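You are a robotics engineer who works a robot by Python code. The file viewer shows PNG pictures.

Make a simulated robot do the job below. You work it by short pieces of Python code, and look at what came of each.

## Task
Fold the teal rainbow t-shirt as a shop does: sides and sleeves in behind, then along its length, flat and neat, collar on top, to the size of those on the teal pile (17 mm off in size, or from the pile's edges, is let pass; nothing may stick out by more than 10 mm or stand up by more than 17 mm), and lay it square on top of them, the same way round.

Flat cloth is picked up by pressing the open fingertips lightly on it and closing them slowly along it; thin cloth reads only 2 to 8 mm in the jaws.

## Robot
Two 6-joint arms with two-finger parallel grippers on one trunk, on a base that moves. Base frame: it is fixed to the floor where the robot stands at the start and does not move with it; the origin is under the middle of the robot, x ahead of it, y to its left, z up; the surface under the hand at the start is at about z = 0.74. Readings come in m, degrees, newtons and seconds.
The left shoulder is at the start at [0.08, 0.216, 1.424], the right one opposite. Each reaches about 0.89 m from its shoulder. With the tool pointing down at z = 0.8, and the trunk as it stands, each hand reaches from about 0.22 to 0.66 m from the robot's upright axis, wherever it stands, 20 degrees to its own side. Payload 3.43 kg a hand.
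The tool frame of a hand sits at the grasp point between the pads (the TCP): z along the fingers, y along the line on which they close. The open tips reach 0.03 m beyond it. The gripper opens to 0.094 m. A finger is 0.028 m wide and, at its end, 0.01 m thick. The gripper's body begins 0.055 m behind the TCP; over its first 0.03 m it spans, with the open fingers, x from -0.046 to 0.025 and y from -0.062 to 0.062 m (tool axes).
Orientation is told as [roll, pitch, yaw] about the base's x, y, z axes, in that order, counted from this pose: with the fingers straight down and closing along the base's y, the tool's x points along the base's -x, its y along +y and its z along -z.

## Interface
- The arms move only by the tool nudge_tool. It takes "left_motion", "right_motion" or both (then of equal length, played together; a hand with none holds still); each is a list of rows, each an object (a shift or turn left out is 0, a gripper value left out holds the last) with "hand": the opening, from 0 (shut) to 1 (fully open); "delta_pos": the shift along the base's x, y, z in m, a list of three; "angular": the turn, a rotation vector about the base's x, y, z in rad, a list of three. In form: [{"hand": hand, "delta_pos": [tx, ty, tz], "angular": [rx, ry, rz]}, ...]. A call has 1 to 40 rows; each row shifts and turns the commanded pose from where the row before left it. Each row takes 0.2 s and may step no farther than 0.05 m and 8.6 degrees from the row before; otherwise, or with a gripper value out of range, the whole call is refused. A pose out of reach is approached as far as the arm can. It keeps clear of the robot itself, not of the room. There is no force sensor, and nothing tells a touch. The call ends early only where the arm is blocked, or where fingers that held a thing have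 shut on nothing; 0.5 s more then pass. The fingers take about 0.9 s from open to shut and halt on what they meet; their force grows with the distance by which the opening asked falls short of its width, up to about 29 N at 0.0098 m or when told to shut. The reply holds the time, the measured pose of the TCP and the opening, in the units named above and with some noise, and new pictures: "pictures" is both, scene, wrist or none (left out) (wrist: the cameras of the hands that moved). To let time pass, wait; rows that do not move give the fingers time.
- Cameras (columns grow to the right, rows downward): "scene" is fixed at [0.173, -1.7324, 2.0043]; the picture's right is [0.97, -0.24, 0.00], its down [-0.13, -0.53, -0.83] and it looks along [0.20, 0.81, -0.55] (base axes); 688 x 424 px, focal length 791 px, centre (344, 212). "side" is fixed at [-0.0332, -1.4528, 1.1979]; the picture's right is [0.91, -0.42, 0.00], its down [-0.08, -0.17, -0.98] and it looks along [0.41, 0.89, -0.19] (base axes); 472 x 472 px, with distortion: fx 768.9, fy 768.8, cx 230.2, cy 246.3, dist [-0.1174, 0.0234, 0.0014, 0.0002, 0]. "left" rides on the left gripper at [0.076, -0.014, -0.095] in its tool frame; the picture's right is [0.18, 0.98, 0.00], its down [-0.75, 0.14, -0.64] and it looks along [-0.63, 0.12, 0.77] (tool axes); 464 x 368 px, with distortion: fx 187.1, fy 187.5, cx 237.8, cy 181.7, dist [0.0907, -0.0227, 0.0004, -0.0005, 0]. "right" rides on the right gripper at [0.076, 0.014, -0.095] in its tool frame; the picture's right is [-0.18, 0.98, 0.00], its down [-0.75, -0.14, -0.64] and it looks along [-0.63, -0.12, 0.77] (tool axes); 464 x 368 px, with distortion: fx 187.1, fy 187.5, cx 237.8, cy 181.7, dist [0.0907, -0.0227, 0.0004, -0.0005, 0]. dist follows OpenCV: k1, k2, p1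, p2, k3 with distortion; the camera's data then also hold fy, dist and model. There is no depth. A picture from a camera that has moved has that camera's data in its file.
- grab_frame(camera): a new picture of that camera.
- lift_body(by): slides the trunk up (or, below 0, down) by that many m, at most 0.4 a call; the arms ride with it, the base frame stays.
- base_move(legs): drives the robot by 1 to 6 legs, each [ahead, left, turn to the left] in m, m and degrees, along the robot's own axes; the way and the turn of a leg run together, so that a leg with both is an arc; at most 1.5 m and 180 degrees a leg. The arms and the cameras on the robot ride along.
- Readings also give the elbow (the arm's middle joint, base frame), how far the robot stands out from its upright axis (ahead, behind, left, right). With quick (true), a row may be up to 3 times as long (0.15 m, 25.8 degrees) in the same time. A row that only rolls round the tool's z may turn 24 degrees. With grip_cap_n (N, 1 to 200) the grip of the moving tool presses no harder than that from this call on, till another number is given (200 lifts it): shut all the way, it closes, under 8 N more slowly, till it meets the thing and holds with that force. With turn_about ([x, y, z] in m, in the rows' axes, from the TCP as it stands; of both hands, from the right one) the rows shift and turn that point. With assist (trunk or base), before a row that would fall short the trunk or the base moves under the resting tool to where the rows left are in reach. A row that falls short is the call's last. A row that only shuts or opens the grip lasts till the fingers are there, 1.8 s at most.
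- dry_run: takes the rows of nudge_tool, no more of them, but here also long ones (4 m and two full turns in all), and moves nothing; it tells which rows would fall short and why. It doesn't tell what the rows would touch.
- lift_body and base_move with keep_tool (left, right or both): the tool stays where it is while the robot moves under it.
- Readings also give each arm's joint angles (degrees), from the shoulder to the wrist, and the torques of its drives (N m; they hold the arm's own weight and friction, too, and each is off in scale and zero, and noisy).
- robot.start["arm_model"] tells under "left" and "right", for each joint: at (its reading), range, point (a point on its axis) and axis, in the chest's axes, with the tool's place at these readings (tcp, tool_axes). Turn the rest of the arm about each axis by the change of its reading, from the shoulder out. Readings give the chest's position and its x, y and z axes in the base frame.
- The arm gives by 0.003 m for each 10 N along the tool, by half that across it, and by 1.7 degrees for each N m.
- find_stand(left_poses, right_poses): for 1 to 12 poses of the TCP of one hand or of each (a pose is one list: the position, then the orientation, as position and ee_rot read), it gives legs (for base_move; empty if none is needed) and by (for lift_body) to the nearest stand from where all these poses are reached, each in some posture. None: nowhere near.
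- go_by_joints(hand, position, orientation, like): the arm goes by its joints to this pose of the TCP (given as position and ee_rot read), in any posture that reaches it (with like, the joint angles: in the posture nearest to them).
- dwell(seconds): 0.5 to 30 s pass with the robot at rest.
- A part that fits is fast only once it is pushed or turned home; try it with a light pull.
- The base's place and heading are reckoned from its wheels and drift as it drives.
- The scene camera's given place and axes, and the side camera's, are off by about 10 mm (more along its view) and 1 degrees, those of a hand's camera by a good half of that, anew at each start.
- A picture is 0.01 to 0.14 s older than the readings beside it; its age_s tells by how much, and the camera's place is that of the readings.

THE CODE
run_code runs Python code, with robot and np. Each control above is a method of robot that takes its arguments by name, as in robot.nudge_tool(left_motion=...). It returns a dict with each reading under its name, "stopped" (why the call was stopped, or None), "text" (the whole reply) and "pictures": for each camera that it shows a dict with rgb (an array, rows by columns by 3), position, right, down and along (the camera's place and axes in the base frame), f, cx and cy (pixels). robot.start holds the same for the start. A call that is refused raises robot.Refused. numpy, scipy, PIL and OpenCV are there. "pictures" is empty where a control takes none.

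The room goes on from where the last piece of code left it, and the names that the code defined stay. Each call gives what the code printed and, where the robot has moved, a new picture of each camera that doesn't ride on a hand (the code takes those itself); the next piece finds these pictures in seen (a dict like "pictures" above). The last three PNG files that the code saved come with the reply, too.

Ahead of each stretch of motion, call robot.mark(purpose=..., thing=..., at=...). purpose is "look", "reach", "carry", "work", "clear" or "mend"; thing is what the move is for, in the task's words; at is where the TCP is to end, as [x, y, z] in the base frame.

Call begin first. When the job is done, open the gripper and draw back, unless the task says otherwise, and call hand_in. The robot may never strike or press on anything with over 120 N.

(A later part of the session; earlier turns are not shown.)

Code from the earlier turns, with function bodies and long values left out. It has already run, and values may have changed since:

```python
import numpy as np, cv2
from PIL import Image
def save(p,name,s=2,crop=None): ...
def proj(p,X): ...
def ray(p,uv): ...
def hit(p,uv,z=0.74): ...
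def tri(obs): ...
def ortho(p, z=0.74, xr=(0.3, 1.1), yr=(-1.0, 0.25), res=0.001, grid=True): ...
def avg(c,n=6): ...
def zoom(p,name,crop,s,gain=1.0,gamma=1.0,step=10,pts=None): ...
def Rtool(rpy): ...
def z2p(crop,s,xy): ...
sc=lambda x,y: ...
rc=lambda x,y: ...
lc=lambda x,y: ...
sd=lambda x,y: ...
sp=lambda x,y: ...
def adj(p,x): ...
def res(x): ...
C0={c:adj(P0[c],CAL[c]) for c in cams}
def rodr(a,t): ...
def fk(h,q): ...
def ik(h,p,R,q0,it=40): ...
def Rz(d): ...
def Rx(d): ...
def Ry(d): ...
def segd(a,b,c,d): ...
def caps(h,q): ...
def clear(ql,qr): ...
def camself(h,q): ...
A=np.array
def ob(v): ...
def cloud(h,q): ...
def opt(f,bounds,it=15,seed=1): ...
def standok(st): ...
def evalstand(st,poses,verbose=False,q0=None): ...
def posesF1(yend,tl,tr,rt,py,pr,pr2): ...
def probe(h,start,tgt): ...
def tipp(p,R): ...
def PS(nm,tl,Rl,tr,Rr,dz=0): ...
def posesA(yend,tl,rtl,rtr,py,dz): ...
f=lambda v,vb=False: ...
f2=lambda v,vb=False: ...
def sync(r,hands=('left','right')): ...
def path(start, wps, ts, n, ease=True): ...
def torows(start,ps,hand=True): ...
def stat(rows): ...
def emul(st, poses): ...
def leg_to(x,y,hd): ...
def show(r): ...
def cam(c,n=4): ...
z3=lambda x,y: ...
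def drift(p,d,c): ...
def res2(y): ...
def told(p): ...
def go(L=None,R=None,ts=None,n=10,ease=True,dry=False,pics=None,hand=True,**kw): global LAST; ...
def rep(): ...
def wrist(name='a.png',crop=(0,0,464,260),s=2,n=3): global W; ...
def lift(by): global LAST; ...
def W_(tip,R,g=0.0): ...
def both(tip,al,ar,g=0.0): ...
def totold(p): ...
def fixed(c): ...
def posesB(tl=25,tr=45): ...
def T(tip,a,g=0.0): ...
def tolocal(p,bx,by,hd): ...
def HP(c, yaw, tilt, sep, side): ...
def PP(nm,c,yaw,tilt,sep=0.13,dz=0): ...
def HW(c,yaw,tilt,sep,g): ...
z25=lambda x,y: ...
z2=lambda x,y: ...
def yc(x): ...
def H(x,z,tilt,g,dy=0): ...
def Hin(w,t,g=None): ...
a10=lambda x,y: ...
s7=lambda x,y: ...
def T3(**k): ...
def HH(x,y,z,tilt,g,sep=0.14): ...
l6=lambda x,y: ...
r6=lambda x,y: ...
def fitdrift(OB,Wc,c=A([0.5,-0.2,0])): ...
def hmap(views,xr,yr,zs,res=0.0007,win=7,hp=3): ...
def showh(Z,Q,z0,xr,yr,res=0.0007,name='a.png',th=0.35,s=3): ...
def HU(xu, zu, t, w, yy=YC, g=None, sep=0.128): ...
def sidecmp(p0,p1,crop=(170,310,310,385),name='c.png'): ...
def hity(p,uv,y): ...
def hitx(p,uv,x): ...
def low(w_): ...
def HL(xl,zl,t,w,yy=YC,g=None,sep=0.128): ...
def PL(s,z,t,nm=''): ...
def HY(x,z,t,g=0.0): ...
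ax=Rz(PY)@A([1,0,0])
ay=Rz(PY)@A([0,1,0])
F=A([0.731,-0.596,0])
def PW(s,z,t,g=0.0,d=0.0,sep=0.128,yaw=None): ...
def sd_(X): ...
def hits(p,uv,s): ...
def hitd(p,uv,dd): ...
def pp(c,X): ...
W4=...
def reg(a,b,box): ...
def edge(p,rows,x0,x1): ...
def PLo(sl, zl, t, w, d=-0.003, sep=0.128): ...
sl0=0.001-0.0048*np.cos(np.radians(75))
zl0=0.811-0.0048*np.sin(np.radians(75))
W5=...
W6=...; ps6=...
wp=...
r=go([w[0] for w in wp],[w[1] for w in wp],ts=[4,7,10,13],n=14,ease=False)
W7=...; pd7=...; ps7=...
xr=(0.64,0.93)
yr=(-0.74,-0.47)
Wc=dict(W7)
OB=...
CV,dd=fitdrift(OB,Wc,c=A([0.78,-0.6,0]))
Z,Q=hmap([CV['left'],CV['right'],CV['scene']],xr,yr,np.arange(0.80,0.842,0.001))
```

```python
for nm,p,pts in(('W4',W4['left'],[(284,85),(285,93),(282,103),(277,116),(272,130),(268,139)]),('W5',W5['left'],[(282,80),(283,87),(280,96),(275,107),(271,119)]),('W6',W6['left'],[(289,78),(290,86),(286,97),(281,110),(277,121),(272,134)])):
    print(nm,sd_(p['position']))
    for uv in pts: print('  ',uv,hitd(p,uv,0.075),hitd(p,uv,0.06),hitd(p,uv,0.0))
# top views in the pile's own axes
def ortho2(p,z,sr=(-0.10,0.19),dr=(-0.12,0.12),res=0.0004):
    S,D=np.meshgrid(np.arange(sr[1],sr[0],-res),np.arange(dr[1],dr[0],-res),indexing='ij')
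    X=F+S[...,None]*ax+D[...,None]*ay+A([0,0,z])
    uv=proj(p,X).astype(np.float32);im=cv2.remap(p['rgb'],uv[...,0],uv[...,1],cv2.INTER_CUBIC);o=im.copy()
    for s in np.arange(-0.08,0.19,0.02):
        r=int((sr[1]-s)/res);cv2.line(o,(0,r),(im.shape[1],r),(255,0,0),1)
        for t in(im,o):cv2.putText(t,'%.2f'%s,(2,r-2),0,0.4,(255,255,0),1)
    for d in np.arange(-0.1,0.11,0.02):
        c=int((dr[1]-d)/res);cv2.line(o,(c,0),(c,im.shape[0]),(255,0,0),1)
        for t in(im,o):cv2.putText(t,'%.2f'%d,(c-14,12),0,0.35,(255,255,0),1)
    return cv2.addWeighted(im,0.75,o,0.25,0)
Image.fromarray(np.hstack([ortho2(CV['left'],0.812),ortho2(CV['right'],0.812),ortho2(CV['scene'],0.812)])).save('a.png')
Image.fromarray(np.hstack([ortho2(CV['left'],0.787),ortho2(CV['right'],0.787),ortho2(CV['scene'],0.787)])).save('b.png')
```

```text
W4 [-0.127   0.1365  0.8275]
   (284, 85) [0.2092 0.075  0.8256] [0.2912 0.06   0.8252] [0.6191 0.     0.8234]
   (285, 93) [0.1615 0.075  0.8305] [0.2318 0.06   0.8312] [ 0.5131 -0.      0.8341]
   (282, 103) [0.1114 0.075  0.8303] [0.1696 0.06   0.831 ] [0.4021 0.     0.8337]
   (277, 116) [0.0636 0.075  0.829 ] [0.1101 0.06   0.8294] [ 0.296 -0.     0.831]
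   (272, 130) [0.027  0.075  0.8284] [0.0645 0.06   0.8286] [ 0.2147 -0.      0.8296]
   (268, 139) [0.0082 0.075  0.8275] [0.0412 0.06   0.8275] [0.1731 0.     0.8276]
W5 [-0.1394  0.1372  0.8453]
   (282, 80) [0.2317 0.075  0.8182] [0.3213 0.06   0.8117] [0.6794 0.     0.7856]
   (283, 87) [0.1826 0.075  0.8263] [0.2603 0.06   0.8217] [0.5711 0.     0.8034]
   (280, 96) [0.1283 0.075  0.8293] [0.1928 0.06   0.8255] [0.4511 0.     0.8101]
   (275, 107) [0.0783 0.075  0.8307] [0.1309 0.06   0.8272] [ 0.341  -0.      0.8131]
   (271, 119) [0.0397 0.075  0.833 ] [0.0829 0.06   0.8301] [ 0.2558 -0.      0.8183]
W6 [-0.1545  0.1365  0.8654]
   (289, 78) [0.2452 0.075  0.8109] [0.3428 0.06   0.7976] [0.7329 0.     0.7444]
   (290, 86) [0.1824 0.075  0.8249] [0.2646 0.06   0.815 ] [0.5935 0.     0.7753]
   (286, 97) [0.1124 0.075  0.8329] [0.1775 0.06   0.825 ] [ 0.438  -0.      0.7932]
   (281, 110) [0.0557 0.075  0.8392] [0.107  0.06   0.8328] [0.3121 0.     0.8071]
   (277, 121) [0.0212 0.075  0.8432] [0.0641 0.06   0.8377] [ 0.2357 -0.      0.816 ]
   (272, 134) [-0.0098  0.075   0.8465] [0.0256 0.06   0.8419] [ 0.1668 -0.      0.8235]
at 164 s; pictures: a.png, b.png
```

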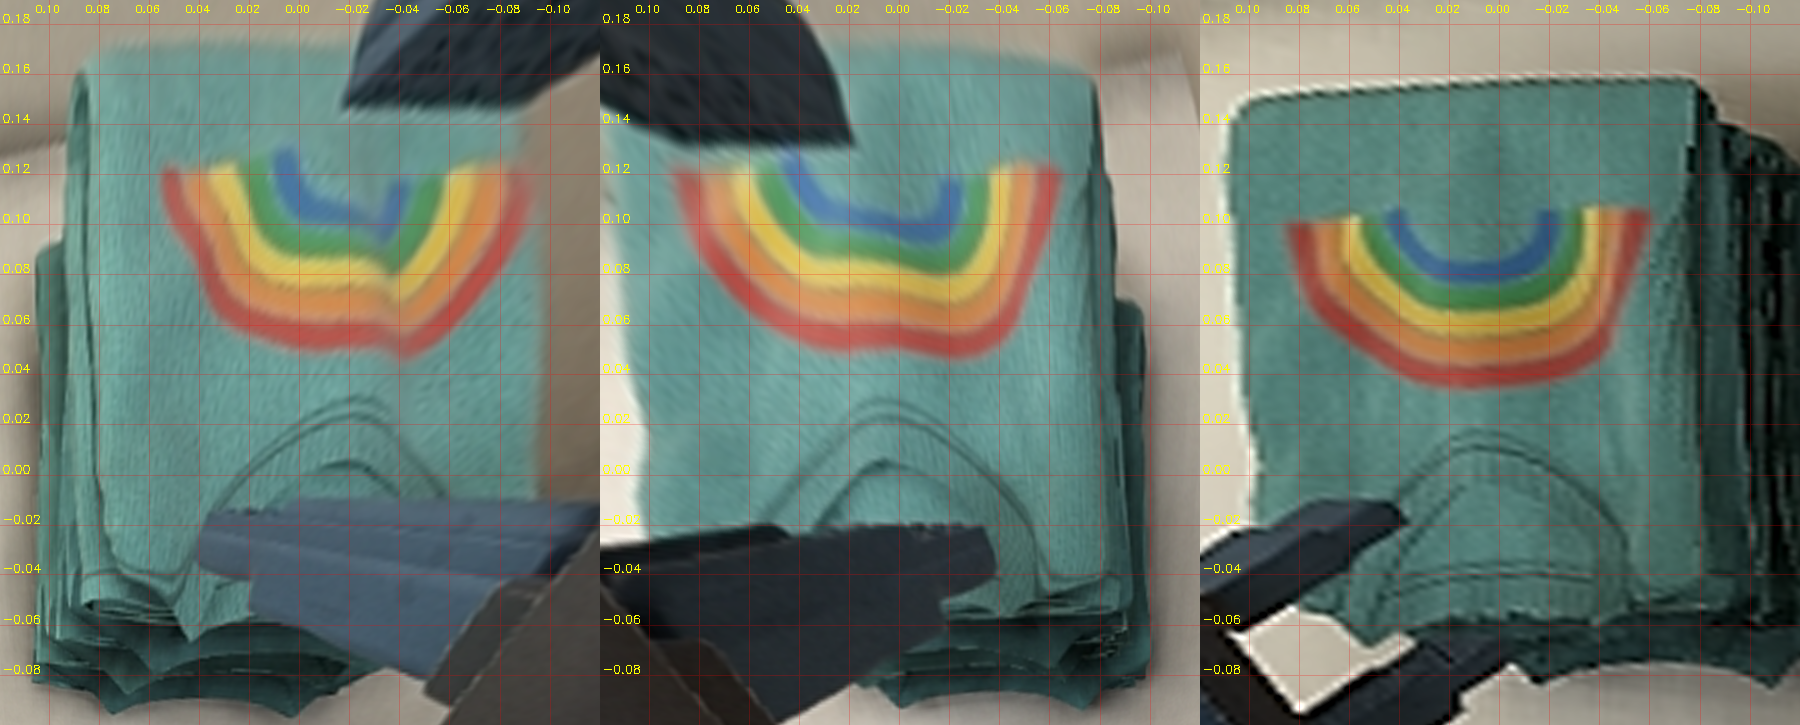

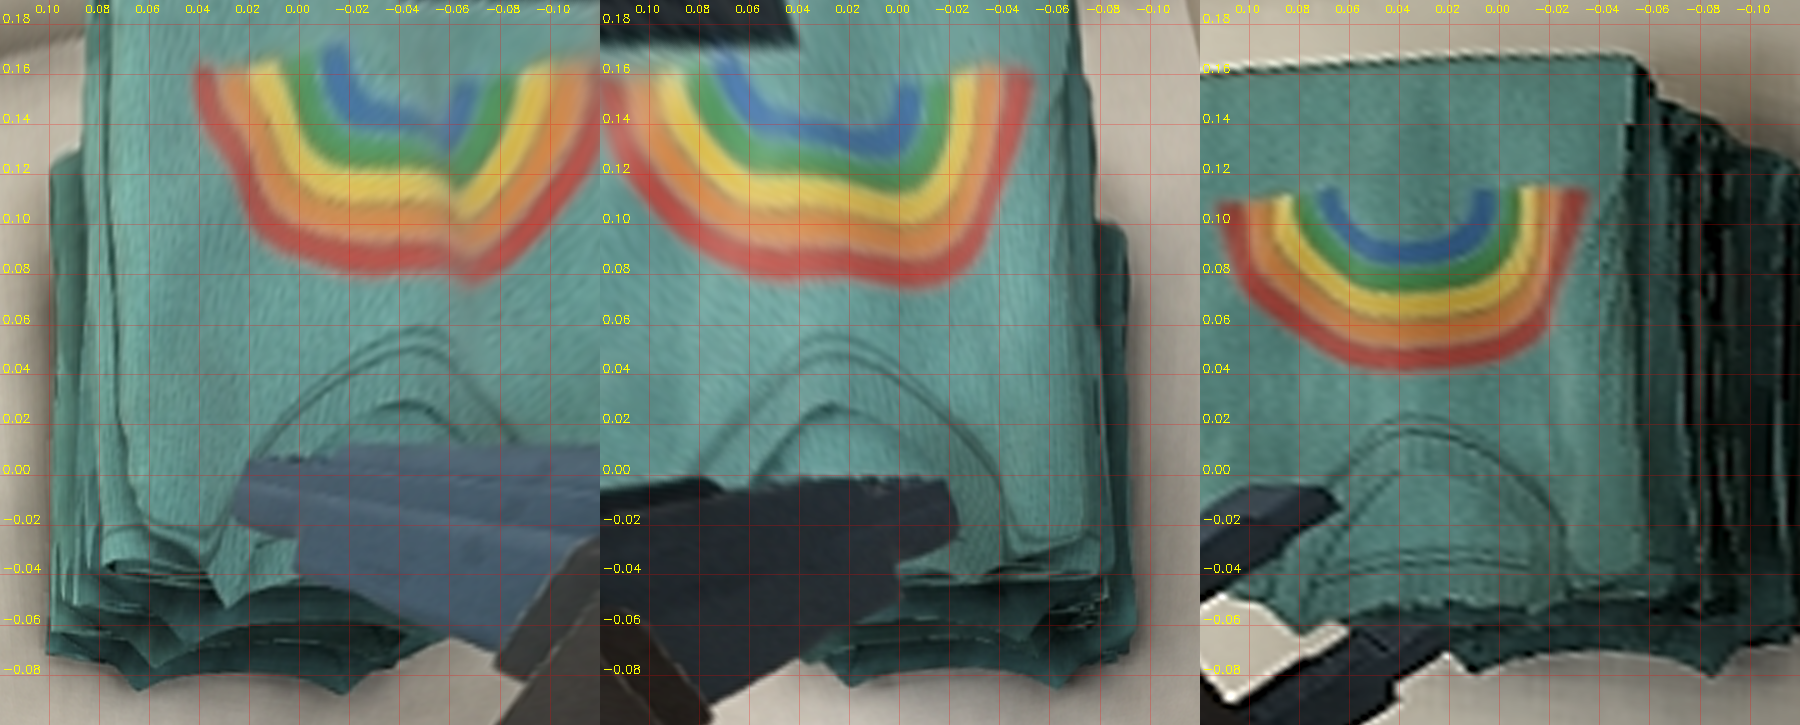

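```python
Wr=cam('right',16);pss=cam('scene',16);pdd=cam('side',16)
zoom(Wr,'a.png',(262,70,322,150),12,gamma=0.8)
zoom(pss,'b.png',(430,345,480,400),16,gamma=0.8)
zoom(pdd,'c.png',(395,335,472,400),12,gamma=0.7)
```

```text
at 164 s; pictures: a.png, b.png, c.png
```

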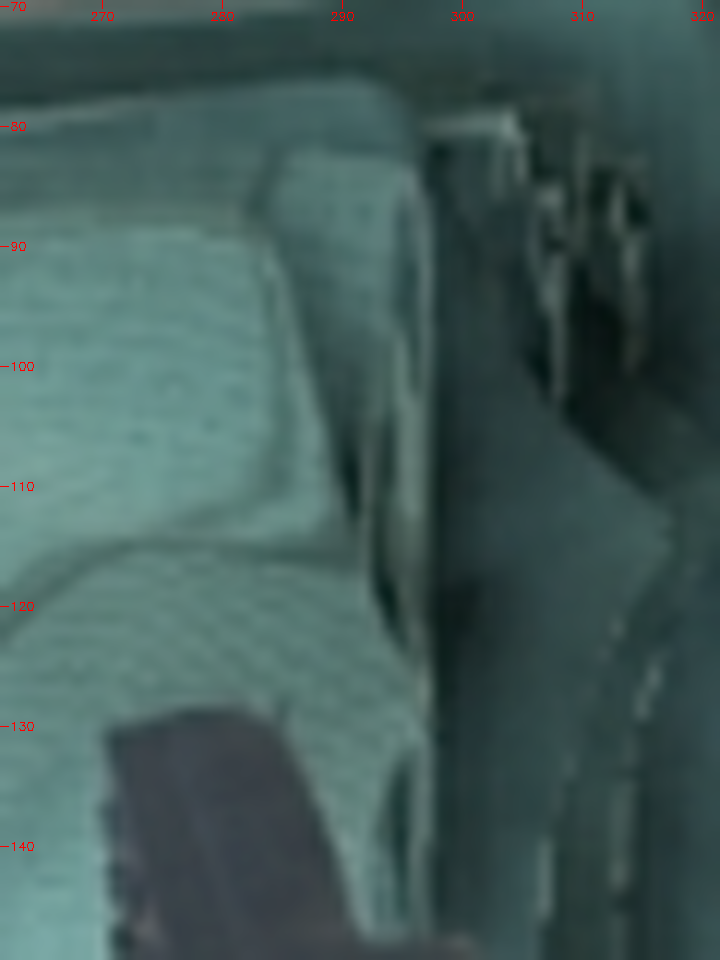

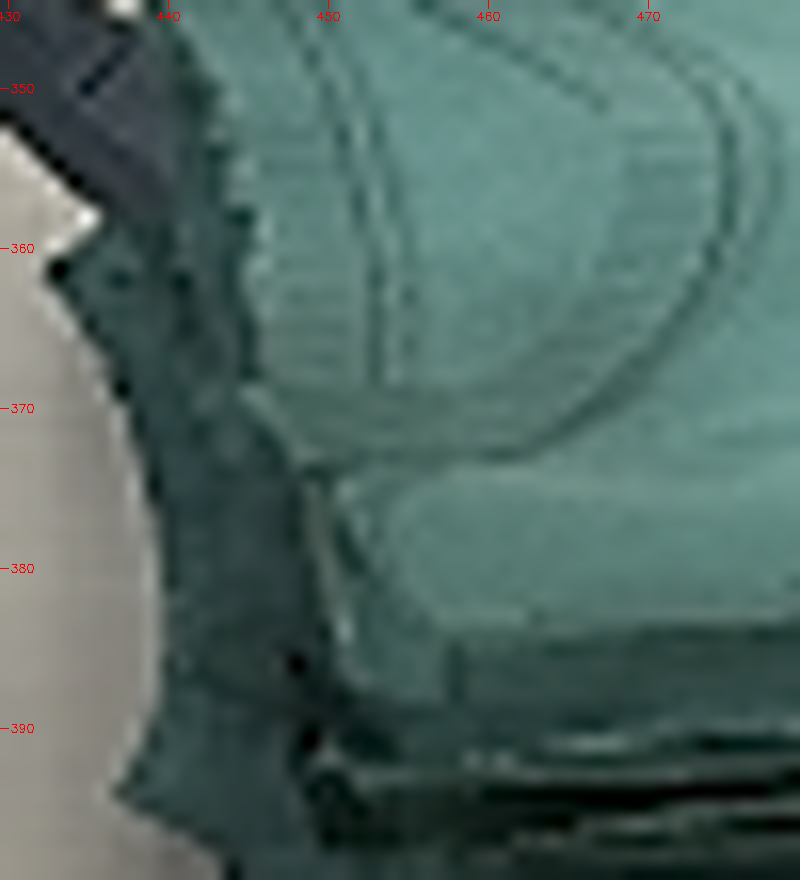

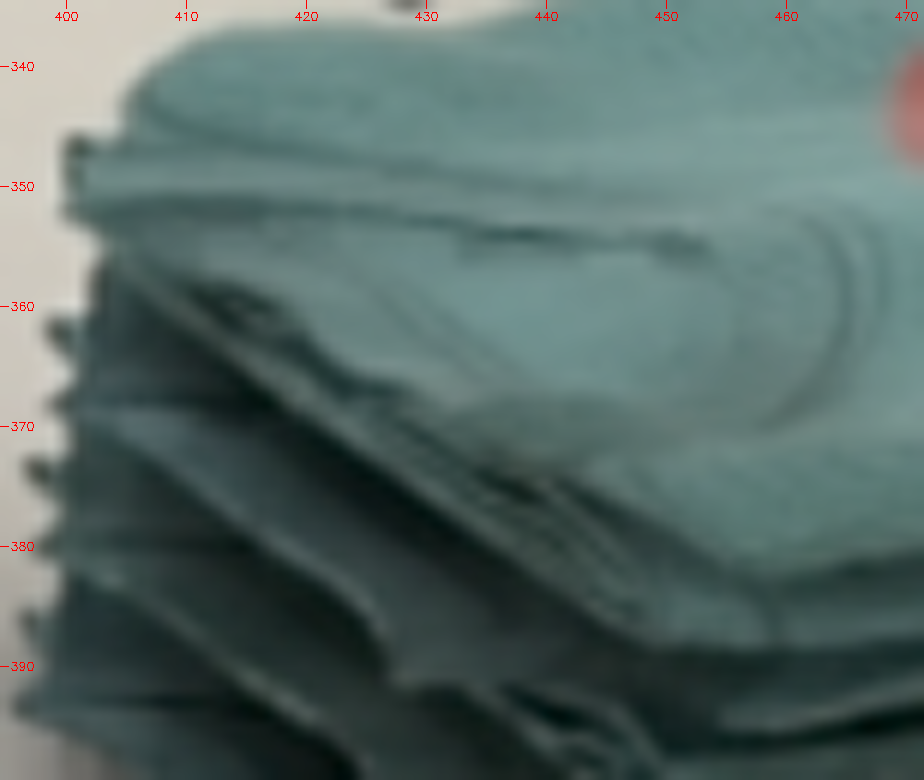

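```python
wp=[PW(-0.17,0.955,42,1.0,sep=0.22)]
robot.mark(purpose='clear',thing='teal pile',at=[float(v) for v in (wp[-1][0][0]+wp[-1][1][0])/2])
r=go([w[0] for w in wp],[w[1] for w in wp],n=7)
if r:
    ps8=cam('scene',8)
    W8={c:cam(c,8) for c in('left','right')}
    Image.fromarray(np.vstack([cv2.resize(W8[c]['rgb'][40:220,100:380],None,fx=3.5,fy=3.5,interpolation=cv2.INTER_CUBIC) for c in W8])).save('a.png')
    zoom(ps8,'s.png',(420,300,570,424),7,step=10,gamma=0.8)
    Image.fromarray(np.vstack([C0['scene']['rgb'],ps8['rgb']])).save('c.png')
    print('pile',reg(ps7,ps8,(515,398,550,413)),'rainbow',reg(ps7,ps8,(492,333,527,376)),'pile since start',reg(C0['scene'],ps8,(520,399,555,414)))
    for nm,box in dict(corner=(590,400,630,423),toy=(345,95,440,190),box=(268,135,355,205),bags=(265,25,322,130)).items(): print(nm,reg(C0['scene'],ps8,box))
```

```text
t 166.2 stopped None {'left_motion': (np.float64(0.023), np.float64(0.0)), 'right_motion': (np.float64(0.023), np.float64(0.0))} {}
  left [ 0.569  -0.445   0.9774] err mm [-0.5  2.2  0.1] deg [-0.2 -0.2 -0.2] w 0.0941 q [-26.0, -7.8, 0.0, 142.1, -17.0, -94.8, -71.6] tau [0.32, 6.52, 0.71, 6.74, -0.19, 0.71, 0.06]
  right [ 0.5209 -0.6597  0.9786] err mm [-0.6  2.2  1.3] deg [-0.2 -0.2  0. ] w 0.0939 q [-26.0, -7.7, 0.0, 142.2, -17.3, -95.2, -71.8] tau [-0.84, 3.8, 1.01, 5.04, -0.36, 0.98, -0.28]
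  chest [0.1218, -0.4568, 1.2981]
pile (1.0, array([0.01, 0.  ])) rainbow (0.999, array([-0., -0.])) pile since start (0.951, array([-5.3, -1.4]))
corner (0.999, array([ 0.02, -0.01]))
toy (0.867, array([-0.02,  0.01]))
box (0.42, array([0.26, 0.48]))
bags (0.387, array([ 0.37, -0.01]))
at 166 s; pictures: scene, side, a.png, s.png, c.png
```

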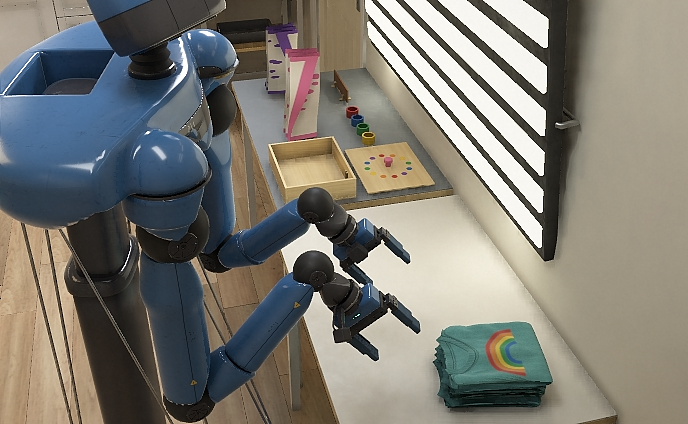

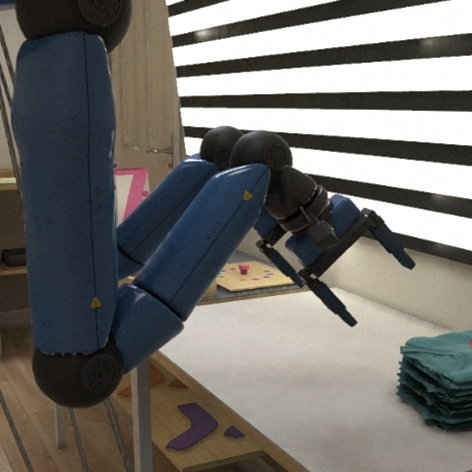

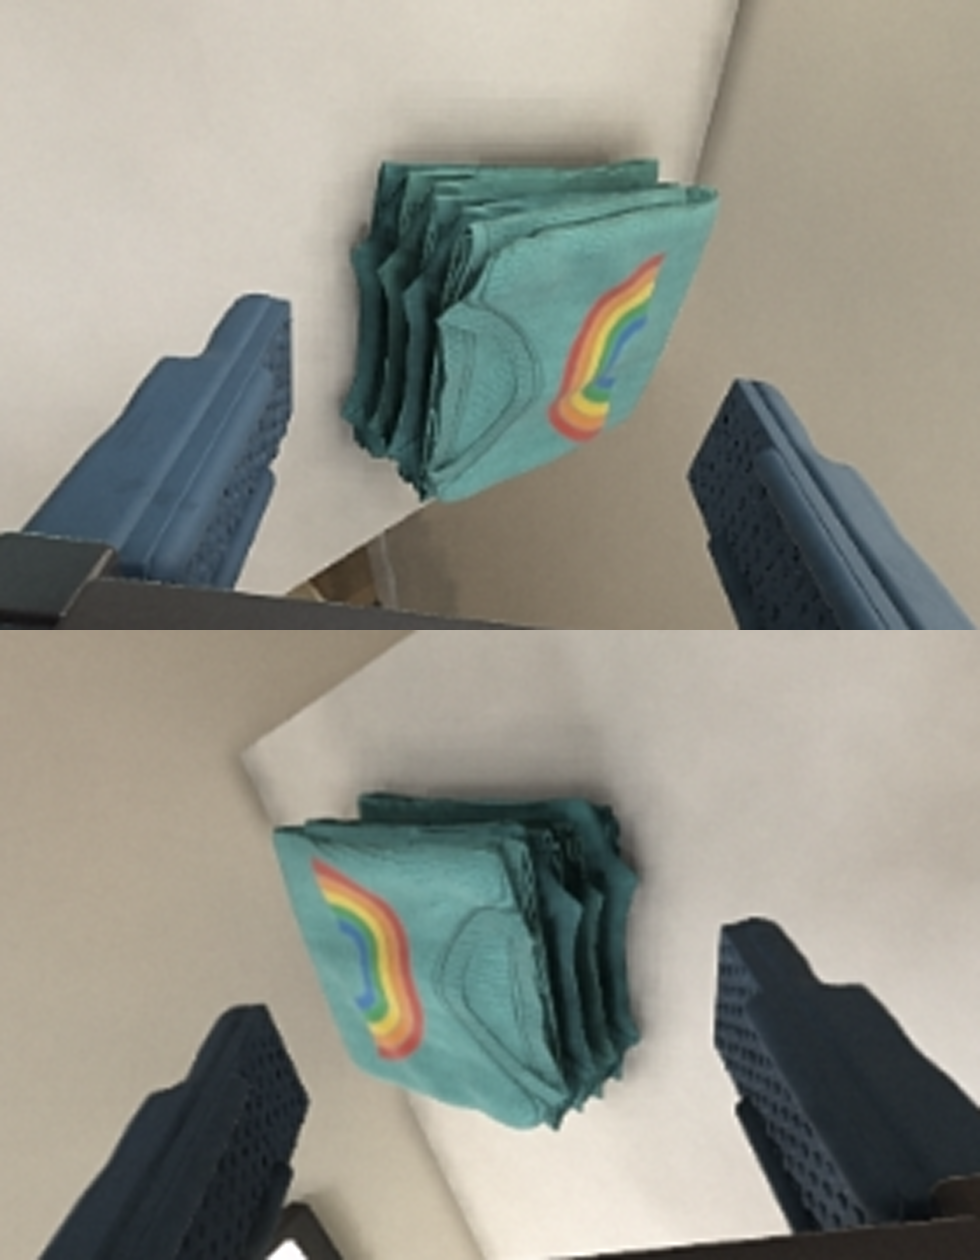

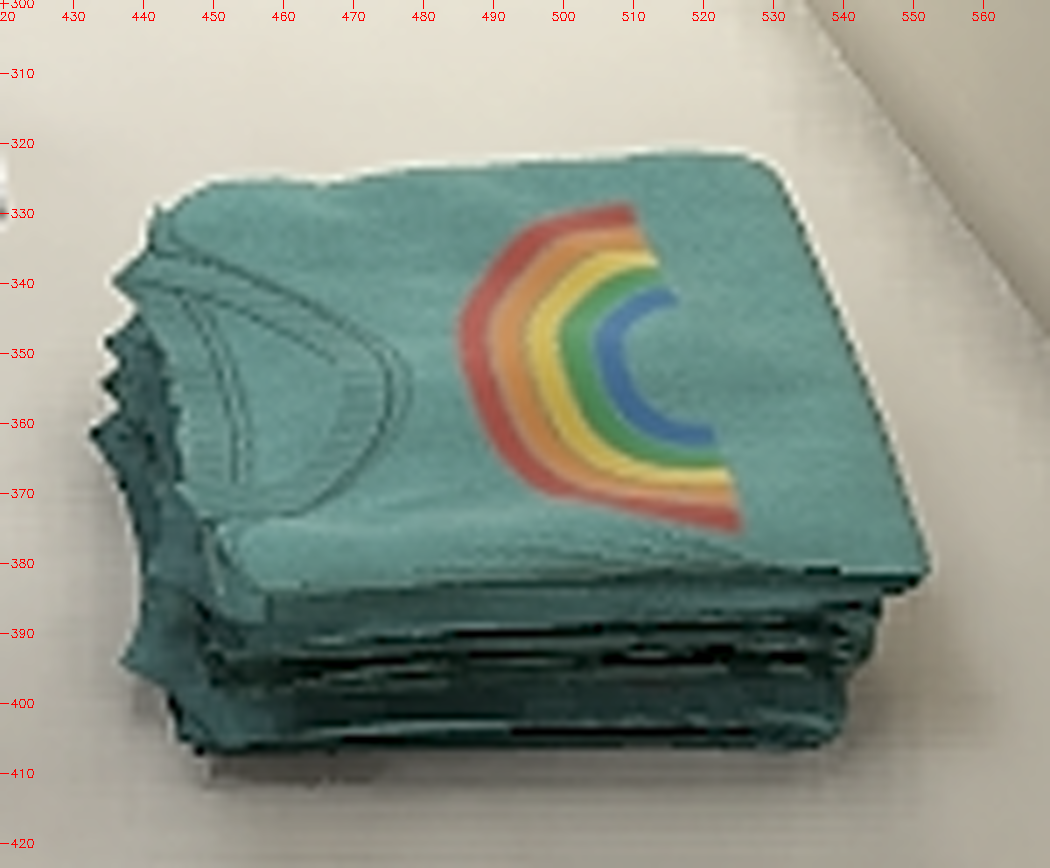

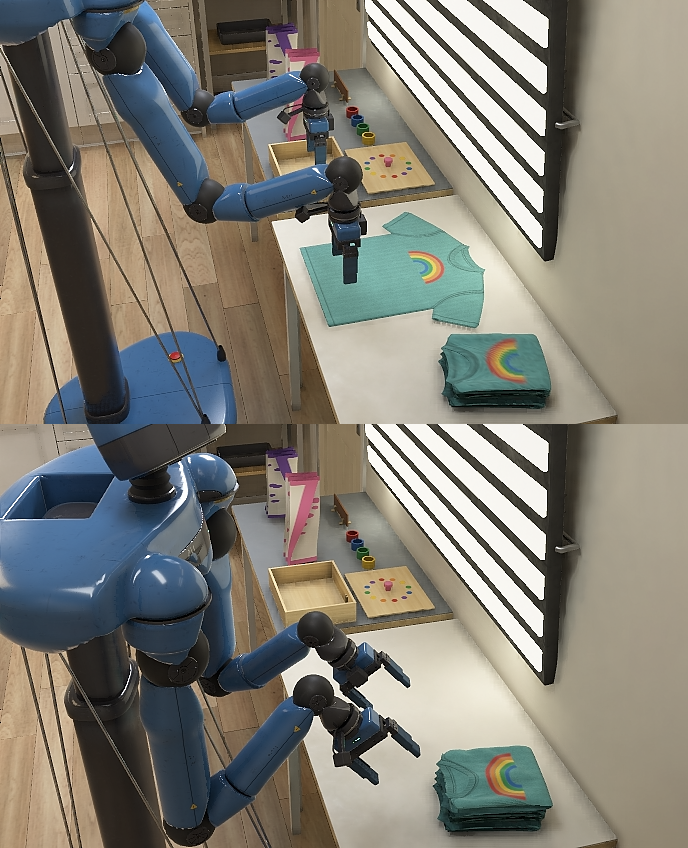

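Request:
hand_in()

```text
Handed in.
```

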